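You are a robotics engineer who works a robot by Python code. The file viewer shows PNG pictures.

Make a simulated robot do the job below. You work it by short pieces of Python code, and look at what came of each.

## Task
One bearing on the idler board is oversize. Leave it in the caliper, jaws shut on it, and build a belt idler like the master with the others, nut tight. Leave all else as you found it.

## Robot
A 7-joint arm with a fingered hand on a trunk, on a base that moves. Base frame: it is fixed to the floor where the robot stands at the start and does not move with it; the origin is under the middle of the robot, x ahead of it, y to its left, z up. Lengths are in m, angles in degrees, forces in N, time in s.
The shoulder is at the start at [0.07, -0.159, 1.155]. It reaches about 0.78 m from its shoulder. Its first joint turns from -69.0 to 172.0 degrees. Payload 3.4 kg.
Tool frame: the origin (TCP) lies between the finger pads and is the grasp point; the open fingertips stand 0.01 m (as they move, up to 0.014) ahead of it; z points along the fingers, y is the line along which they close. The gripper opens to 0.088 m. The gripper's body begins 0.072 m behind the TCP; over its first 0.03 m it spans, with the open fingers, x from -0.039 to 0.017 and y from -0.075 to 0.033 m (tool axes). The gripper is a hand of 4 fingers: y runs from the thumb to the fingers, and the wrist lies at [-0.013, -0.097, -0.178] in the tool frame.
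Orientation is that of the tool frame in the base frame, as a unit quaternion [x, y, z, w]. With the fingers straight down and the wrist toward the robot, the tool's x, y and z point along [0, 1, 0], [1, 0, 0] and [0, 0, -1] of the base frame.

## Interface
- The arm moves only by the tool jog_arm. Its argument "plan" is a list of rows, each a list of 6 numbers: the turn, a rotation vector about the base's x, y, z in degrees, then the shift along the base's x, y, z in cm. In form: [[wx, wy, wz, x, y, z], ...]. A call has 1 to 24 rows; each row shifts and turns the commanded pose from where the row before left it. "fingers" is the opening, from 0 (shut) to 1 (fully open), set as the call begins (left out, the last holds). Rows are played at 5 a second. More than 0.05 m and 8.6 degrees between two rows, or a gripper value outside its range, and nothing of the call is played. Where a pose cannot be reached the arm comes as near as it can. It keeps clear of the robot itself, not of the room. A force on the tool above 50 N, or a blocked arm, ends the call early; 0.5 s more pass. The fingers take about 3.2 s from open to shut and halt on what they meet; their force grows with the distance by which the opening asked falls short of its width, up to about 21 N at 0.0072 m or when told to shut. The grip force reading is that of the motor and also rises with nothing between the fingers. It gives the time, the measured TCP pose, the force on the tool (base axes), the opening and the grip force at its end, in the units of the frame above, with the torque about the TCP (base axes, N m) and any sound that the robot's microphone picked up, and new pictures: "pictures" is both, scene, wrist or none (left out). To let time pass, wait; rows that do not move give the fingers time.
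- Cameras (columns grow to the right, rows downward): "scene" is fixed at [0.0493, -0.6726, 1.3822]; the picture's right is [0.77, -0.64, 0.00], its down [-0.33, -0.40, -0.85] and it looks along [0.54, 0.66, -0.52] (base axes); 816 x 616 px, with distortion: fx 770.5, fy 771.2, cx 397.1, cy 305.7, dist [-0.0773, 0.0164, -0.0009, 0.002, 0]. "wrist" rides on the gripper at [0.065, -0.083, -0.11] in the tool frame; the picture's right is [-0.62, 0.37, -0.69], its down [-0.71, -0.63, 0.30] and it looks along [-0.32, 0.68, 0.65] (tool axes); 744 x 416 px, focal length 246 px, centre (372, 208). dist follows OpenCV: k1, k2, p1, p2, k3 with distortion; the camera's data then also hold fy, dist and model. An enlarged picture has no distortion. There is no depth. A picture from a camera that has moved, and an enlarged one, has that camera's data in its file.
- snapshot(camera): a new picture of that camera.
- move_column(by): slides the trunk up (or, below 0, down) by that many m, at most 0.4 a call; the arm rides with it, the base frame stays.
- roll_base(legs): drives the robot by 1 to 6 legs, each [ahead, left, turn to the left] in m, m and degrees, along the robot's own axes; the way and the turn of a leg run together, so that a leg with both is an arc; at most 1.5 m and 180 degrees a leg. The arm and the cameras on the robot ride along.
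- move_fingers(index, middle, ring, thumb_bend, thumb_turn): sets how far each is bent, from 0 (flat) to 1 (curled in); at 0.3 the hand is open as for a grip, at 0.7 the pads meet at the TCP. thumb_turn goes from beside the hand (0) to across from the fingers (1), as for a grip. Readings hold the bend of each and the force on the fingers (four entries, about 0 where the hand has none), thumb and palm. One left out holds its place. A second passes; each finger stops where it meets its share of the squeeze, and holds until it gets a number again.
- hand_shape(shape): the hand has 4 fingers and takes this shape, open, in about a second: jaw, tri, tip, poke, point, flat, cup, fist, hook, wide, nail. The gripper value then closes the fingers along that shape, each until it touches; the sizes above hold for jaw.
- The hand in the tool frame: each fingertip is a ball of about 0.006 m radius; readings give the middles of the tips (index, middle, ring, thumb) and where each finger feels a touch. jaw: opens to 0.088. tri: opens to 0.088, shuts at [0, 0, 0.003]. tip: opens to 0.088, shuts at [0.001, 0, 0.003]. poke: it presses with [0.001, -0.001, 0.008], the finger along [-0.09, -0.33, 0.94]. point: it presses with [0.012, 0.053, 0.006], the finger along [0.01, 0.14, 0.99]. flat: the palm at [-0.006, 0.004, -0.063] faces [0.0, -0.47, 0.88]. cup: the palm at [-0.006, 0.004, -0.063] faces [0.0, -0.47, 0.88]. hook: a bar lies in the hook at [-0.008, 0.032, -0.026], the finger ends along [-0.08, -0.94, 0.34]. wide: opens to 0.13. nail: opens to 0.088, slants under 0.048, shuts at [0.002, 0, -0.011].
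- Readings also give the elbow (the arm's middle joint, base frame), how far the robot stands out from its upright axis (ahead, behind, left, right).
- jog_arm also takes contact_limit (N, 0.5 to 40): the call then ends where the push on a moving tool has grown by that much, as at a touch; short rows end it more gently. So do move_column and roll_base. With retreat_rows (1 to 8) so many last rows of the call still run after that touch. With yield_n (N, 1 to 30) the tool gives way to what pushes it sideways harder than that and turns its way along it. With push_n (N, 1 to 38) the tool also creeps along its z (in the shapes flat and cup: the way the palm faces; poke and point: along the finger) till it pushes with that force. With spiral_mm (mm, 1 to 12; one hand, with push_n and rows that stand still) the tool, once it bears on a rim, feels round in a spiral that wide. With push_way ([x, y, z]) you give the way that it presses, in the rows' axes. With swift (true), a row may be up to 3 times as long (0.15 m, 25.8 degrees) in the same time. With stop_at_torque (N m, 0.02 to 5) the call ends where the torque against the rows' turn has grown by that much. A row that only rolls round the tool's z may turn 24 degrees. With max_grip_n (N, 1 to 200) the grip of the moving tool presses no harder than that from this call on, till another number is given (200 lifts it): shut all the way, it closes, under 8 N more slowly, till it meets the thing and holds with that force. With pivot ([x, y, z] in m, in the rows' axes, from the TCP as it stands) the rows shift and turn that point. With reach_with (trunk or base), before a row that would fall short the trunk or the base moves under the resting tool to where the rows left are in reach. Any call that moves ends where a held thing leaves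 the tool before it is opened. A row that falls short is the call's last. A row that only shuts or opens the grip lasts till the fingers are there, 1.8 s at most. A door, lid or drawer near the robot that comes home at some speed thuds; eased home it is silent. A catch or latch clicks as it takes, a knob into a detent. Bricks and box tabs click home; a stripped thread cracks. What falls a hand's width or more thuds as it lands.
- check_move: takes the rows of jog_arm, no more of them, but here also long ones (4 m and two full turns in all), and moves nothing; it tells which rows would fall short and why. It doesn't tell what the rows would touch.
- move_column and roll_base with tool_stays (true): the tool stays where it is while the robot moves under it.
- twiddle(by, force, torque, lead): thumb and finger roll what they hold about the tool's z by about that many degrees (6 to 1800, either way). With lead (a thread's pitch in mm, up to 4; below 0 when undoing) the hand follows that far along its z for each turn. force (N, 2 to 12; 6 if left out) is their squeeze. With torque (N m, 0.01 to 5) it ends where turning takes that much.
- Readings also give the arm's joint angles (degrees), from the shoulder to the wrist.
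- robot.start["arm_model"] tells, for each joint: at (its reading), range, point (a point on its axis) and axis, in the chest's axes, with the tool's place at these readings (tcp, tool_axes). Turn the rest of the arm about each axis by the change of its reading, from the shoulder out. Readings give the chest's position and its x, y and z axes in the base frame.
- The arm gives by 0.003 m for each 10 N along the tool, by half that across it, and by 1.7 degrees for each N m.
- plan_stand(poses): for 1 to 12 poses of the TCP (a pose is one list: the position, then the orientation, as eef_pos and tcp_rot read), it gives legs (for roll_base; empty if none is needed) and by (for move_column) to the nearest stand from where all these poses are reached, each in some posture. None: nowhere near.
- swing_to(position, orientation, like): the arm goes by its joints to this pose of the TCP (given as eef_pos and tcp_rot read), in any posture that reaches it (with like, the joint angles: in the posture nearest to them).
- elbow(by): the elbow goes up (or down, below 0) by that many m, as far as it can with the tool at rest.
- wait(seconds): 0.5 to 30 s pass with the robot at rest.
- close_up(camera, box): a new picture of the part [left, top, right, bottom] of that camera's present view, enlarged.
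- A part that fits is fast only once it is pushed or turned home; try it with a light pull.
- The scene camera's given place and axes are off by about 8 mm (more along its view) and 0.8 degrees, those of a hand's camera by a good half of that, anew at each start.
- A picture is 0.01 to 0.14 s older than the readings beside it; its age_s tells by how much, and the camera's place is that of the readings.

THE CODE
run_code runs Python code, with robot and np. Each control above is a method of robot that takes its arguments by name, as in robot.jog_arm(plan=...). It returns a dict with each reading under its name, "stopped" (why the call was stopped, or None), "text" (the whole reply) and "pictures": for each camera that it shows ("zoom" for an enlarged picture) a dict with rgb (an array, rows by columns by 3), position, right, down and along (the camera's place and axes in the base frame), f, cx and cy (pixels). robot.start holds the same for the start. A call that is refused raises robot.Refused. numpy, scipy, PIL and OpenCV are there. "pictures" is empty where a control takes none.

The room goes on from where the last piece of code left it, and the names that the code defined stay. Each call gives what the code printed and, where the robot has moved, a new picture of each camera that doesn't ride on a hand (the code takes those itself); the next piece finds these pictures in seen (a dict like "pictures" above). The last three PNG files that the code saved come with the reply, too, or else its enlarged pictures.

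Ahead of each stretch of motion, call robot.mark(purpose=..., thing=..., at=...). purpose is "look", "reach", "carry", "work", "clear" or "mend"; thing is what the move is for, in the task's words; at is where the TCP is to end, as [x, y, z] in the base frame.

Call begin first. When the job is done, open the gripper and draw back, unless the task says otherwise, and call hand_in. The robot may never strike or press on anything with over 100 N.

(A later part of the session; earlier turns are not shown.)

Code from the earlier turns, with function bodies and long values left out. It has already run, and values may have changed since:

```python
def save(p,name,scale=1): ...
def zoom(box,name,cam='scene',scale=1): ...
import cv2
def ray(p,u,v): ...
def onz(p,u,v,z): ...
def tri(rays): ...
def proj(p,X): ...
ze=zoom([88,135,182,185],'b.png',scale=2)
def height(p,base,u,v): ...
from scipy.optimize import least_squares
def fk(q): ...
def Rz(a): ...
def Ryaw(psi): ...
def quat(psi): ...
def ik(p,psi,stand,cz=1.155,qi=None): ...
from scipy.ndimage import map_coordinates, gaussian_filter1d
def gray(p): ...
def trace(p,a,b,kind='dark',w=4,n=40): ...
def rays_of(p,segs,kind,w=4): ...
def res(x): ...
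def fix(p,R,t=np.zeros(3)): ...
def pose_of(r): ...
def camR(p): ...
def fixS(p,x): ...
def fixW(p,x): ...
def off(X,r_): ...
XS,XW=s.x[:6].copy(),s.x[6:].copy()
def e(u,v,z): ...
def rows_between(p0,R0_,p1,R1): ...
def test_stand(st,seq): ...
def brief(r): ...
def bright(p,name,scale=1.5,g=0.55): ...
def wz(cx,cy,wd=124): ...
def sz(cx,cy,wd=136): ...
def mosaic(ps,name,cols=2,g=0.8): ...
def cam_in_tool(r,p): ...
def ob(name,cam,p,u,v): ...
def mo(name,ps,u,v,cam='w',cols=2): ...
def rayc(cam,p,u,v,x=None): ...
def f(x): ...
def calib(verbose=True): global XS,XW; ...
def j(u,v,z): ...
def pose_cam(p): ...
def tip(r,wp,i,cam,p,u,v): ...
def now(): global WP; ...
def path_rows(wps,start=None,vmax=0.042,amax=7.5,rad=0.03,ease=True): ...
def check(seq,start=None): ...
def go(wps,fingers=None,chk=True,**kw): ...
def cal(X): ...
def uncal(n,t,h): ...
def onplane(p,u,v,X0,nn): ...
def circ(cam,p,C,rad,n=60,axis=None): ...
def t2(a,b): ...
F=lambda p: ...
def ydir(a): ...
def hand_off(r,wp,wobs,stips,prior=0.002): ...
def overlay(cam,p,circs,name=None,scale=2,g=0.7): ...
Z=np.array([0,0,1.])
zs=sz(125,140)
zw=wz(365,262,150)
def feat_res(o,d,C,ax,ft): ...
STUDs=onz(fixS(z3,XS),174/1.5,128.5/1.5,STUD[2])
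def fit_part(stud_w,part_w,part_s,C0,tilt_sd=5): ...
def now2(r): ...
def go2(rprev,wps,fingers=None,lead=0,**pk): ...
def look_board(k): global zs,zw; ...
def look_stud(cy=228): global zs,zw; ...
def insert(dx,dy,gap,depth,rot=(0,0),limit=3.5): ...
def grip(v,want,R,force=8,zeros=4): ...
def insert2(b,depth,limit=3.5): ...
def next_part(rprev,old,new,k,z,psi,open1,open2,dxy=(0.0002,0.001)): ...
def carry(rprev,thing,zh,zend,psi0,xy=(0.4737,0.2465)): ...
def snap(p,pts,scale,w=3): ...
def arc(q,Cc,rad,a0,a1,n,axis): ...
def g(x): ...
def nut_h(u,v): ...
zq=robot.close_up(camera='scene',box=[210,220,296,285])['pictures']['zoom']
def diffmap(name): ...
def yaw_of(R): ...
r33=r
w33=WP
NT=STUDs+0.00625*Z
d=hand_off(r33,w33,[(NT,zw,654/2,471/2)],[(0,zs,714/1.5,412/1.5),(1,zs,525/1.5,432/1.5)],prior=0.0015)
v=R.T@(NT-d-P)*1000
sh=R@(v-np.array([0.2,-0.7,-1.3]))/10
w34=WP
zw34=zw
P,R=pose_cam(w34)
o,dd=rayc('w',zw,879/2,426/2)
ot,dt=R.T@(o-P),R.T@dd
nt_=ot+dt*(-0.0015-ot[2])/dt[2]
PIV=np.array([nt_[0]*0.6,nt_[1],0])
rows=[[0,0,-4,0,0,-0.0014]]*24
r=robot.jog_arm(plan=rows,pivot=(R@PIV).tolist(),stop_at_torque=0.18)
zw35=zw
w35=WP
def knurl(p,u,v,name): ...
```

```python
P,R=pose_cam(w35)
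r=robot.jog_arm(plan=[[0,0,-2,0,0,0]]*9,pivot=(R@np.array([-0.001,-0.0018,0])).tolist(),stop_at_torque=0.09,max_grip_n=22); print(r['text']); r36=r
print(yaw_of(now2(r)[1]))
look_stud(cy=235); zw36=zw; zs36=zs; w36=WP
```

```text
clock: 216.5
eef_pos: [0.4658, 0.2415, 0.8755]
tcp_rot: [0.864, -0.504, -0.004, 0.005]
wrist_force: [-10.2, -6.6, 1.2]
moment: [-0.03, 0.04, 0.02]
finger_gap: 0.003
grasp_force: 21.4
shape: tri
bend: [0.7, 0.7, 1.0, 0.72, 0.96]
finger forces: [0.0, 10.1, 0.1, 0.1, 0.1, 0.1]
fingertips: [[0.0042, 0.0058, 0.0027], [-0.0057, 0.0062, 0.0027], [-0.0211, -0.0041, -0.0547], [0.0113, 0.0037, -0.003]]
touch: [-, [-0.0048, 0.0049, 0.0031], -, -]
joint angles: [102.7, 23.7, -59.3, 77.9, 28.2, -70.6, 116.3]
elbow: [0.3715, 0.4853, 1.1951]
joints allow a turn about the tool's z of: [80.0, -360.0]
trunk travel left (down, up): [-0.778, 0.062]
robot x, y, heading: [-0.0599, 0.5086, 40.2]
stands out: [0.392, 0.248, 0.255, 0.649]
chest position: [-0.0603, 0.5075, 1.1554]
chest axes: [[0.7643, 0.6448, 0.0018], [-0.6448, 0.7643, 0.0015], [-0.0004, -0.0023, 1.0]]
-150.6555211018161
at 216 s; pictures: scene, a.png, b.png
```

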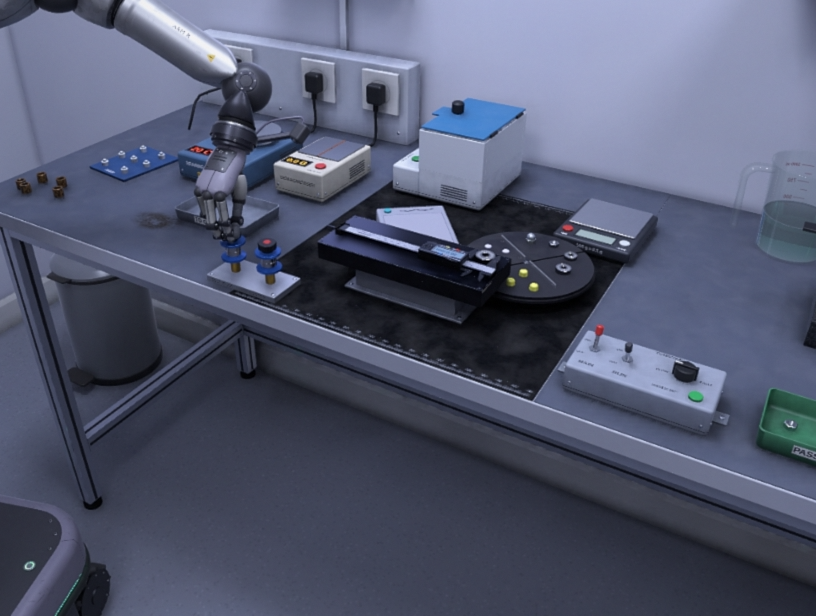

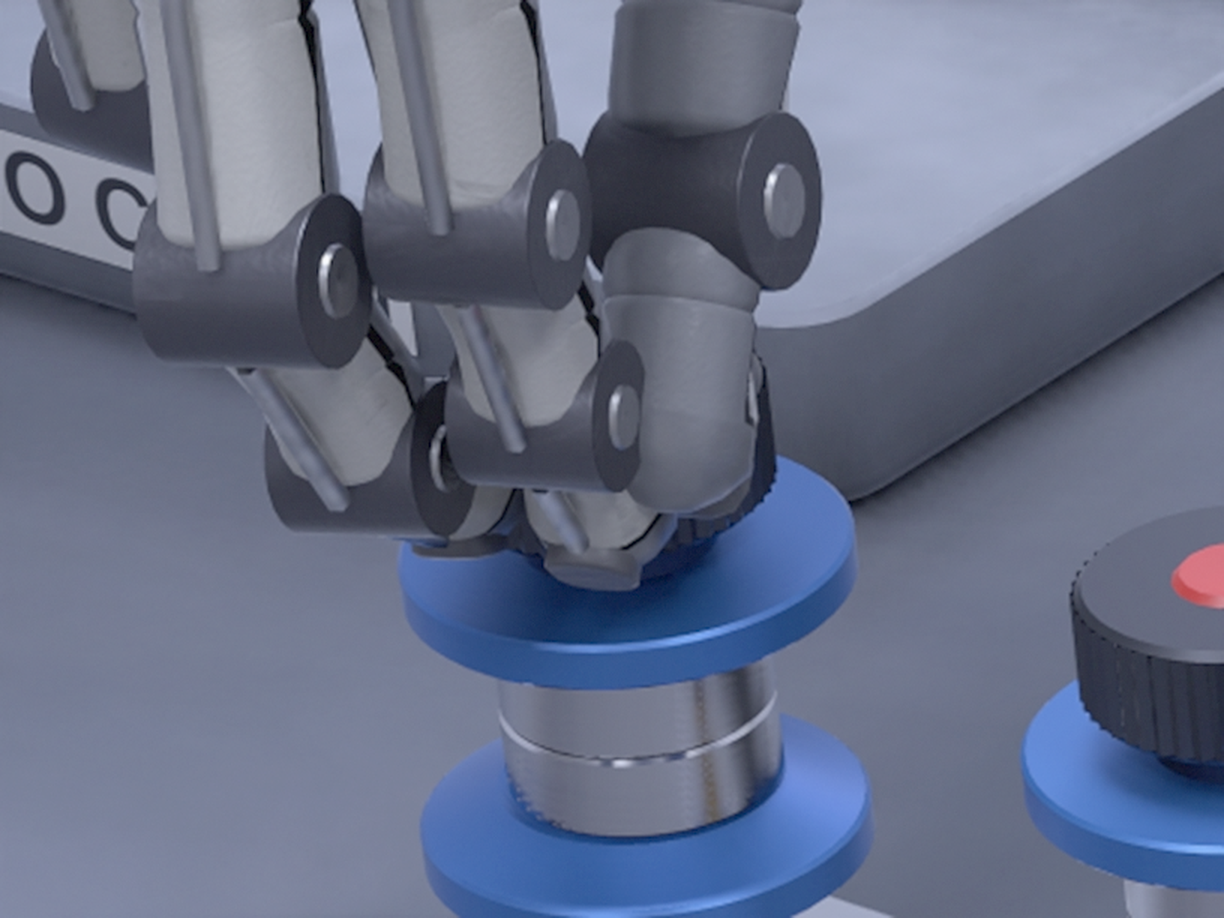

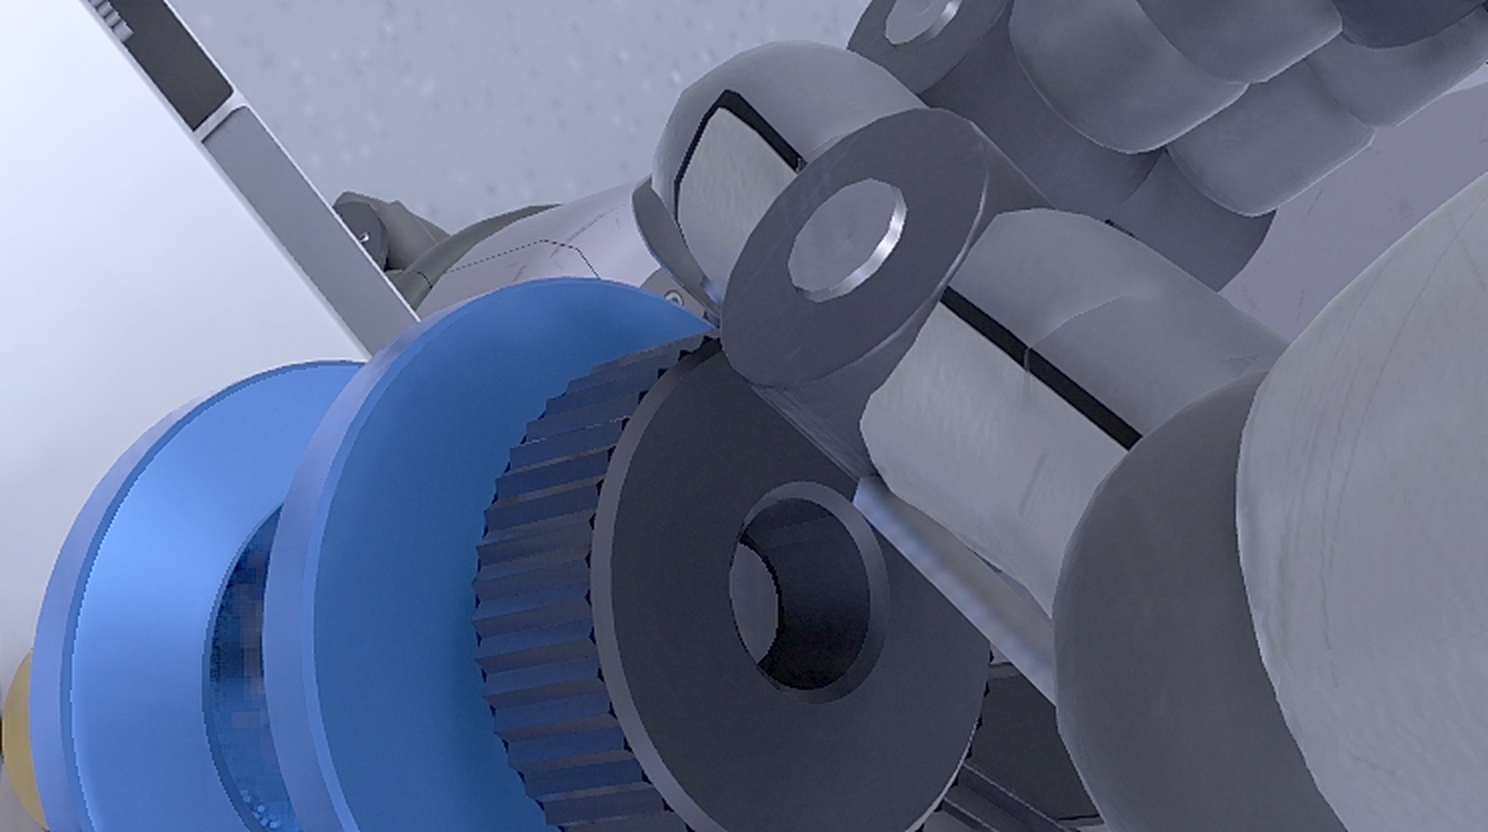

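```python
p,R=now2(r36); yd=R[:,1]
robot.mark(purpose='clear',thing='nut',at=[float(p[0]+0.012*yd[0]),float(p[1]+0.012*yd[1]),0.908])
rows=[[0,0,0,float(yd[0]*0.5),float(yd[1]*0.5),0.15],[0,0,0,float(yd[0]*0.5),float(yd[1]*0.5),0.6],[0,0,0,float(yd[0]*0.2),float(yd[1]*0.2),1.3],[0,0,0,0,0,1.3]]
r=robot.jog_arm(plan=rows); print(r['text']); r37=r
now(); look_stud(cy=235); zs37=zs; zw37=zw
```

```text
clock: 217.6
eef_pos: [0.4601, 0.2393, 0.8988]
tcp_rot: [0.865, -0.502, -0.003, 0.001]
wrist_force: [-0.5, 0.1, -0.7]
moment: [-0.02, -0.01, 0.01]
finger_gap: 0.0002
grasp_force: 0.2
shape: tri
bend: [0.71, 0.75, 1.0, 0.76, 0.97]
finger forces: [0.1, 0.0, 0.0, 0.1, 0.1, 0.0]
fingertips: [[0.0026, 0.0041, 0.0032], [-0.0078, -0.0049, -0.0022], [-0.0207, -0.0038, -0.0539], [0.0105, 0.0045, -0.0029]]
joint angles: [106.5, 22.1, -62.1, 82.0, 27.3, -70.2, 113.9]
elbow: [0.3662, 0.4925, 1.2132]
joints allow a turn about the tool's z of: [80.0, -360.0]
trunk travel left (down, up): [-0.778, 0.062]
robot x, y, heading: [-0.0597, 0.5087, 40.2]
stands out: [0.391, 0.248, 0.255, 0.646]
chest position: [-0.0591, 0.5085, 1.1555]
chest axes: [[0.7641, 0.6451, -0.0003], [-0.6451, 0.7641, 0.0015], [0.0012, -0.0009, 1.0]]
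stopped in row 4: the held thing left the tool; the commanded pose is now the measured one
at 218 s; pictures: scene, a.png, b.png
```

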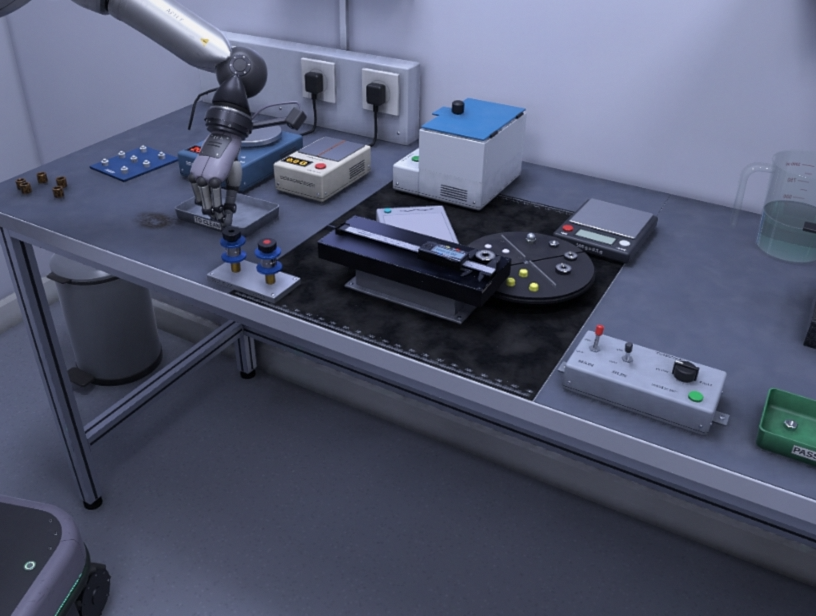

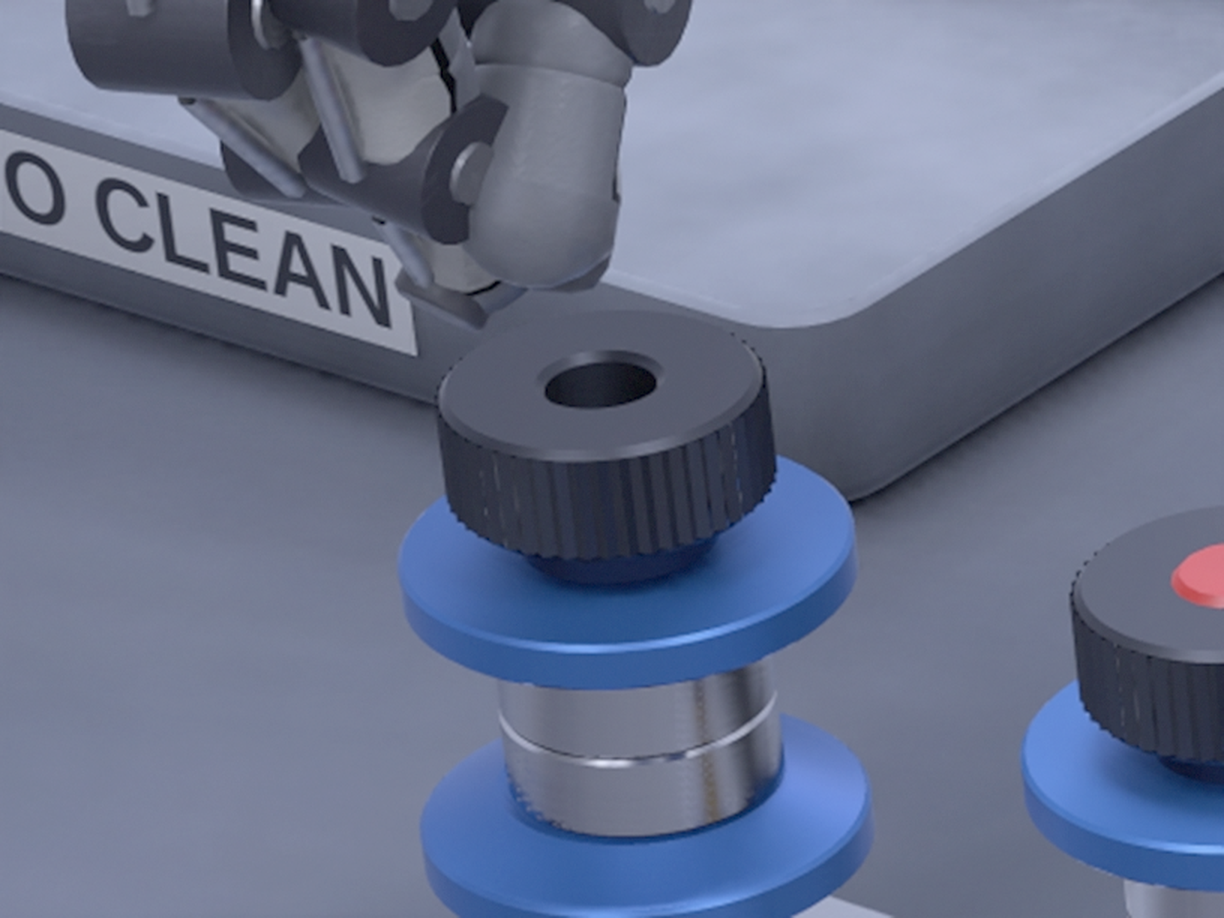

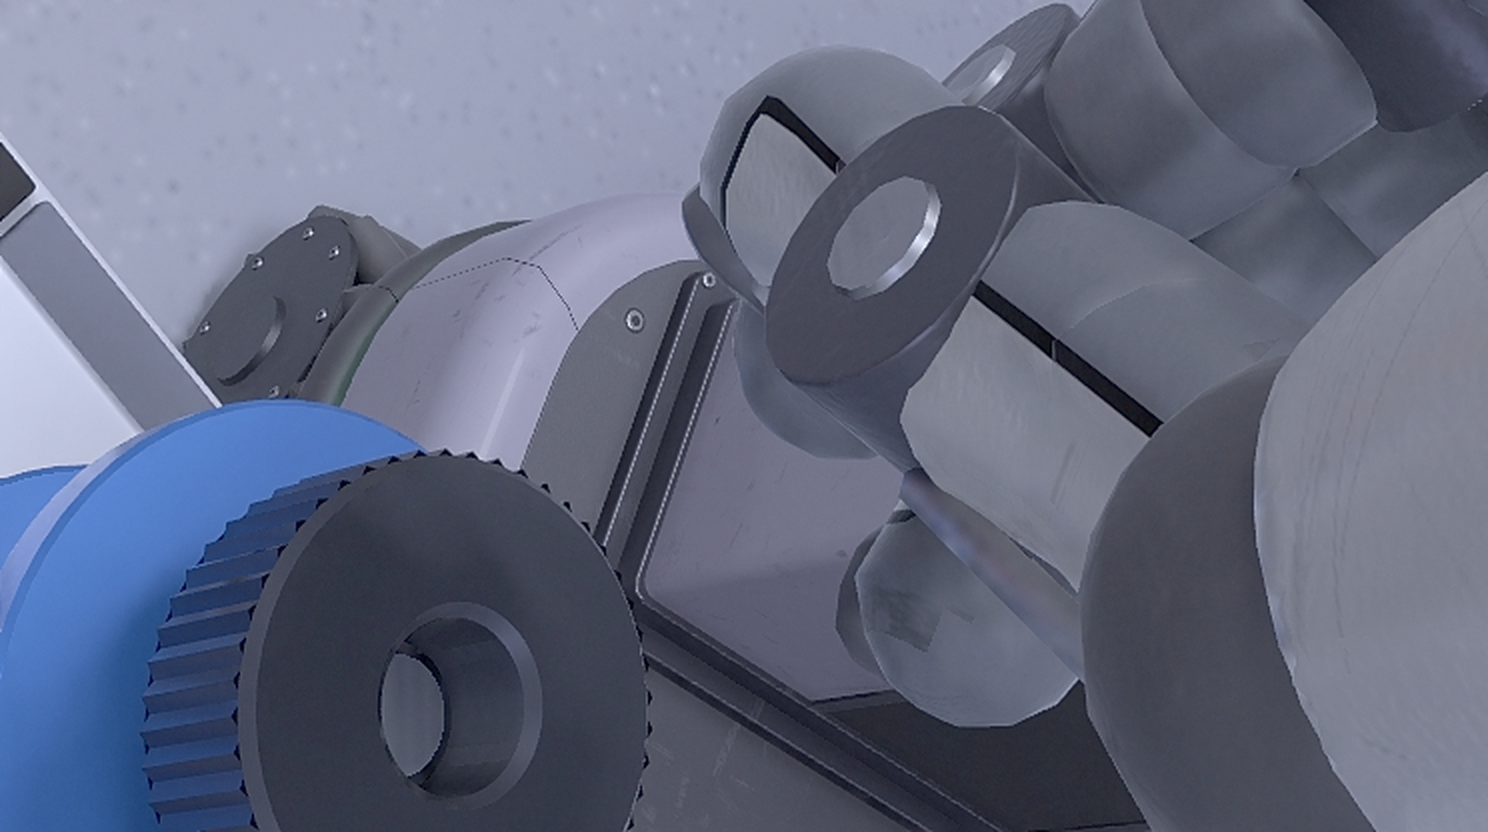

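```python
def knurl2(p,u,v,left,name):
    q=fixW(p,XW);o,dd=ray(q,u/2,v/2);o2,d2=ray(q,left[0]/2,left[1]/2)
    # depth from the known radius of the chamfer's lower edge
    fn=lambda t:feat_res(o2,d2,o+dd*t[0],Z,('e',-0.7,12.05))
    t=least_squares(fn,[0.145]).x[0];Cn=o+dd*t
    az=np.degrees(np.arctan2(o[1]-Cn[1],o[0]-Cn[0]))
    a=np.arange(-80,100,0.125);hs=np.arange(1,-11,-0.06)
    A_,H_=np.meshgrid(np.radians(a),hs)
    X=Cn+np.stack([0.0125*np.cos(A_),0.0125*np.sin(A_),H_/1000],-1)
    uv=proj(q,X.reshape(-1,3))-0.5
    im=np.stack([map_coordinates(np.asarray(p['rgb'])[...,c].astype(float),[uv[:,1],uv[:,0]],order=1) for c in range(3)],-1).reshape(len(hs),len(a),3)
    print(name,'az',round(az,1),Cn);return {'rgb':im}
mosaic([knurl2(zw34,879,426,(667,420),'gripped'),knurl2(zw35,893,447,(684,440),'0.22 Nm'),knurl2(zw36,809,591,(589,590),'slipped'),knurl2(zw37,461,706,(238,710),'clear')],'a.png',cols=1,g=0.5)
zq2=robot.close_up(camera='scene',box=[210,220,296,285])['pictures']['zoom']
def shift(a,b,box):
    x0,y0,x1,y1=box
    f_=lambda p:(lambda g:(g-cv2.GaussianBlur(g,(0,0),4)))(np.log(np.asarray(p['rgb']).astype(np.float32).mean(2)+8))[y0:y1,x0:x1].copy()
    W=np.eye(2,3,dtype=np.float32);cc,W=cv2.findTransformECC(f_(a),f_(b),W,cv2.MOTION_TRANSLATION,(3,200,1e-7),None,3);return W[:,2].round(2),round(cc,2)
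print('bore',shift(zq,zq2,(160,80,245,125)),'flange',shift(zq,zq2,(120,235,330,272)),'master',shift(zq,zq2,(495,180,585,230)))
cr=lambda p:{'rgb':cv2.resize(np.asarray(p['rgb'])[60:225,105:310],None,fx=4,fy=4,interpolation=cv2.INTER_CUBIC)}
mosaic([cr(zq),cr(zq2)],'b.png',cols=1,g=0.5)
```

```text
gripped az 26.5 [0.4758 0.2491 0.8815]
0.22 Nm az 6.0 [0.478  0.2487 0.8799]
slipped az -15.6 [0.4769 0.2456 0.8808]
clear az -17.3 [0.4754 0.2454 0.88  ]
bore (array([-0.42,  0.28], dtype=float32), 0.92) flange (array([0.05, 0.03], dtype=float32), 0.98) master (array([-0.01,  0.  ], dtype=float32), 1.0)
at 218 s; pictures: a.png, b.png
```

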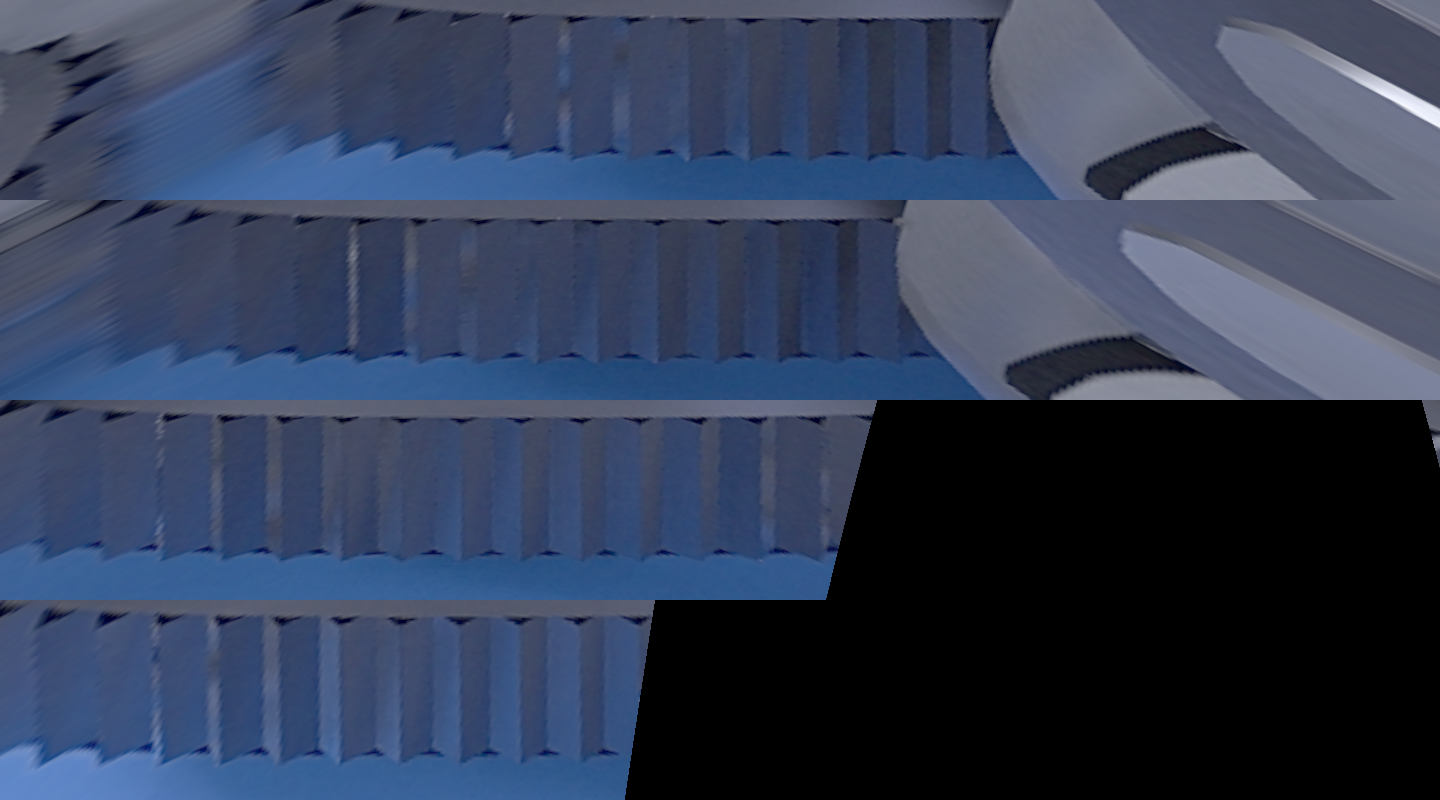

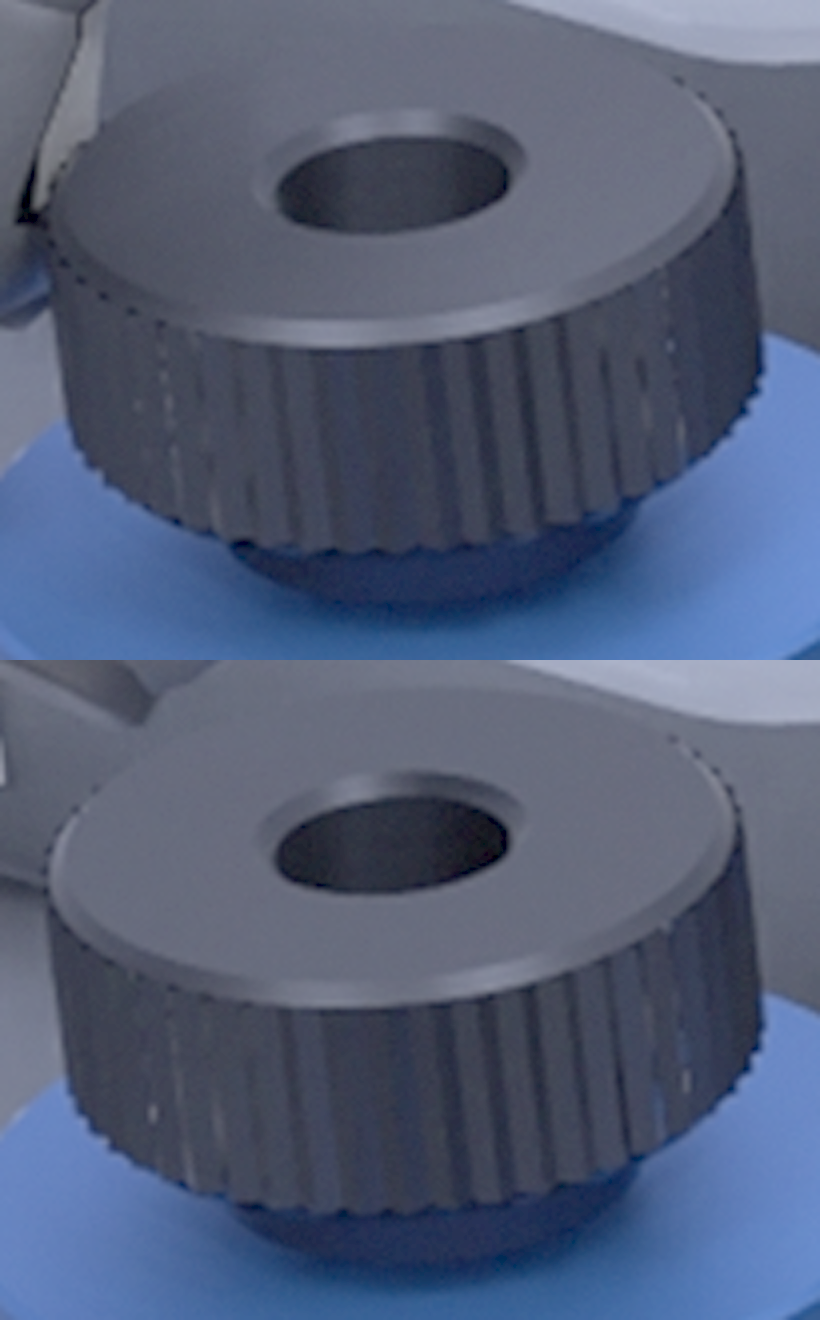

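```python
def edge_v(p,xs,yfun,w=3):
    g=np.asarray(p['rgb']).astype(float).mean(2);s=np.arange(-w,w+.001,0.02)
    prof=np.mean([map_coordinates(g,[yfun(x)+s,0*s+x],order=3) for x in xs],0)
    dd=np.abs(gaussian_filter1d(prof,25,order=1,mode='nearest'));return s[np.argmax(dd)]
def curve(pts): 
    pts=np.array(pts,float); c=np.polyfit(pts[:,0]/4+105,pts[:,1]/4+60-0.4,2); return lambda x:np.polyval(c,x)
for nm,pts,xs in [('bore near',[(320,229),(380,234),(450,221)],range(186,218)),('bore far',[(340,146),(400,137),(460,140)],range(190,220)),('chamfer',[(250,336),(360,347),(470,339),(560,319)],range(168,245)),('collar foot',[(330,597),(430,607),(540,585)],range(188,240))]:
    f_=curve(pts);a,b=edge_v(zq,xs,f_),edge_v(zq2,xs,f_);print(nm,round(a,2),round(b,2),'down px',round(b-a,2))
q=fixS(zq2,XS);print('px per mm',proj(q,NT-0.001*Z)-proj(q,NT))
```

```text
bore near 0.26 0.4 down px 0.14
bore far -0.46 -0.2 down px 0.26
chamfer -0.68 -0.46 down px 0.22
collar foot 2.08 2.04 down px -0.04
px per mm [0.7327 5.9486]
at 218 s; pictures: none, as the robot has not moved
```

```python
p,R=now2(r37)
robot.mark(purpose='clear',thing='belt idler',at=[0.39,0.24,1.01])
r=go2(r37,[([p[0],p[1],0.95],-150),([0.39,0.24,1.01],-150)],fingers=1.0,vmax=0.04,rad=0.025)
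print(r['text'])
za_=robot.close_up(camera='scene',box=[205,220,305,300])['pictures']['zoom'];zb_2=sz(460,250,110);mosaic([za_,zb_2],'a.png',g=0.6)
diffmap('b.png')
zc_=robot.close_up(camera='scene',box=[88,135,182,185])['pictures']['zoom'];mosaic([ze,zc_],'c.png')
```

```text
stopped: None
  clock 219.7
  eef_pos [0.3909, 0.2412, 1.0083]
  tcp_rot [0.865, -0.501, 0.0, 0.0]
  wrist_force [0.3, -0.2, -0.1]
  moment [-0.01, -0.05, 0.02]
  finger_gap 0.0823
  grasp_force 0.0
  finger forces [0.0, 0.1, 0.0, 0.0, 0.0, 0.0]
  fingertips [[0.0077, 0.0492, 0.0021], [-0.0071, 0.0497, 0.0026], [-0.0217, -0.0066, -0.0456], [0.0003, -0.0498, 0.0008]]
  joint angles [122.5, 8.9, -75.7, 104.4, 21.0, -69.4, 103.4]
  robot x, y, heading [-0.0598, 0.5086, 40.2]
  chest position [-0.0593, 0.5085, 1.1555]
6 rows; [0.3911 0.2402 1.01  ] yaw -150.19 z axis [-0.0009  0.001  -1.    ] err mm [ 1.1  0.2 -0. ]
clock: 219.7
eef_pos: [0.3909, 0.2412, 1.0083]
tcp_rot: [0.865, -0.501, 0.0, 0.0]
wrist_force: [0.3, -0.2, -0.1]
moment: [-0.01, -0.05, 0.02]
finger_gap: 0.0823
grasp_force: 0.0
shape: tri
bend: [0.3, 0.3, 0.95, 0.35, 0.97]
finger forces: [0.0, 0.1, 0.0, 0.0, 0.0, 0.0]
fingertips: [[0.0077, 0.0492, 0.0021], [-0.0071, 0.0497, 0.0026], [-0.0217, -0.0066, -0.0456], [0.0003, -0.0498, 0.0008]]
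joint angles: [122.5, 8.9, -75.7, 104.4, 21.0, -69.4, 103.4]
elbow: [0.3205, 0.5301, 1.2959]
joints allow a turn about the tool's z of: [100.0, -110.0]
trunk travel left (down, up): [-0.778, 0.062]
robot x, y, heading: [-0.0598, 0.5086, 40.2]
stands out: [0.373, 0.248, 0.255, 0.6]
chest position: [-0.0593, 0.5085, 1.1555]
chest axes: [[0.7643, 0.6448, -0.0004], [-0.6448, 0.7643, 0.0015], [0.0012, -0.0009, 1.0]]
at 220 s; pictures: scene, a.png, b.png, c.png
```

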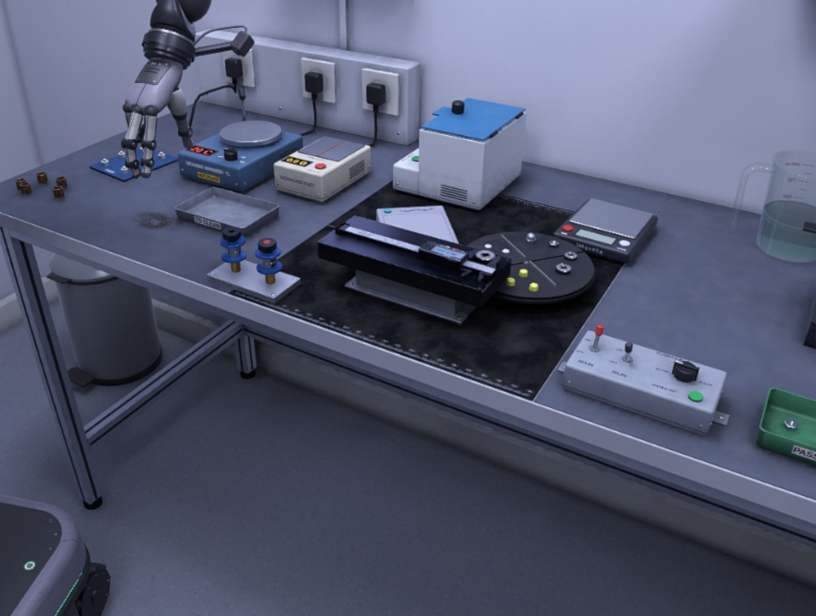

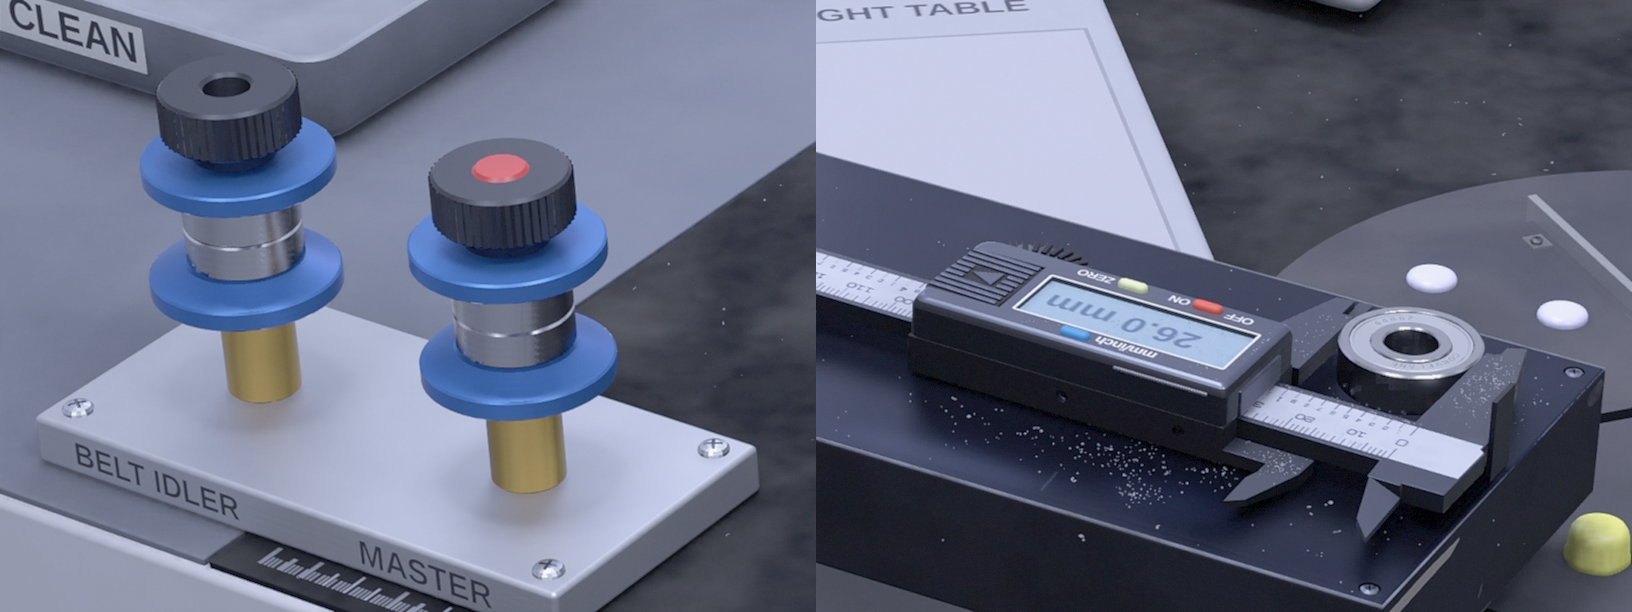

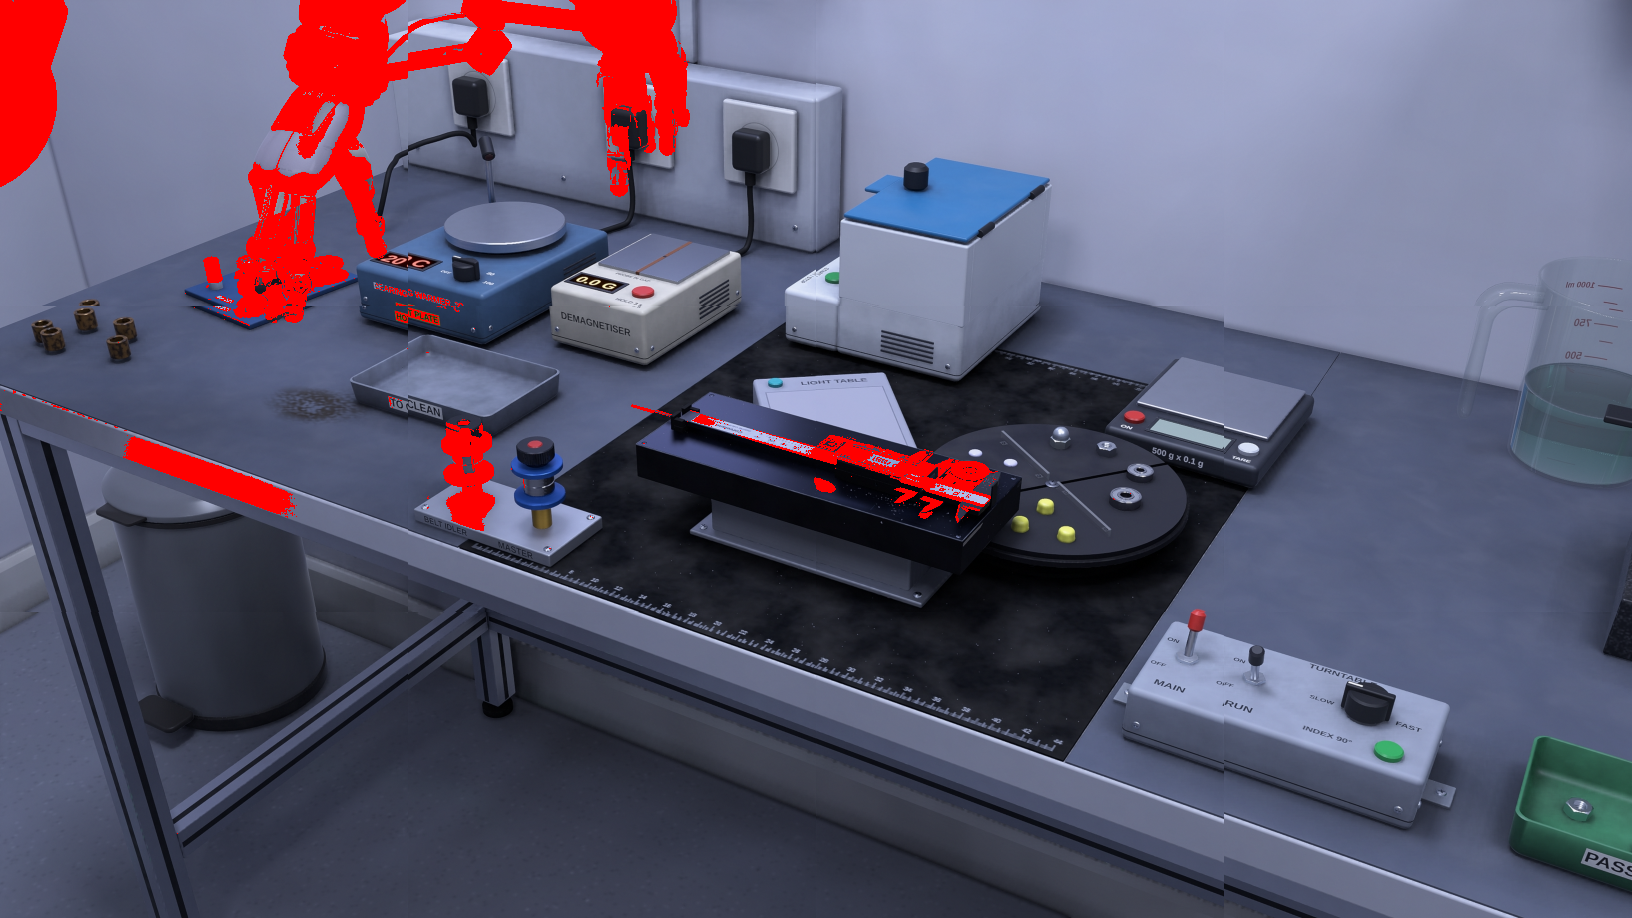

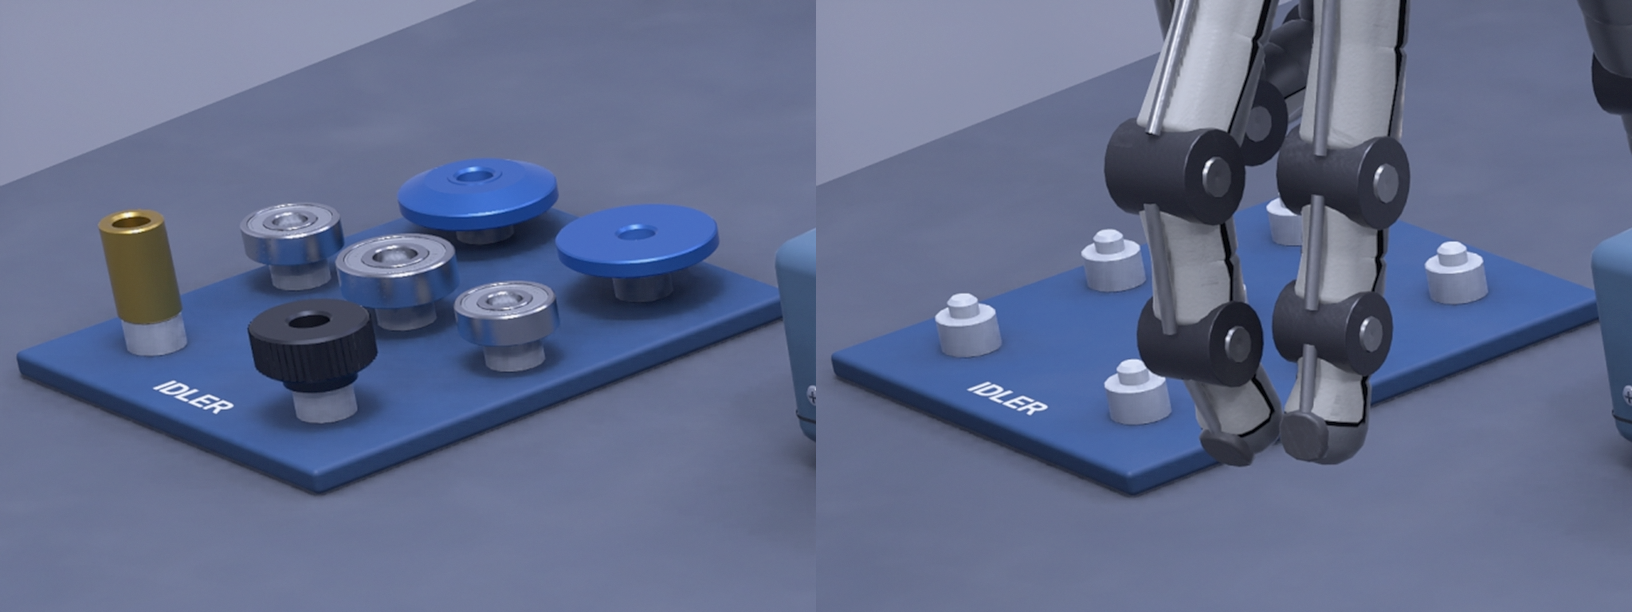

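Request:
hand_in()

```text
Handed in.
```

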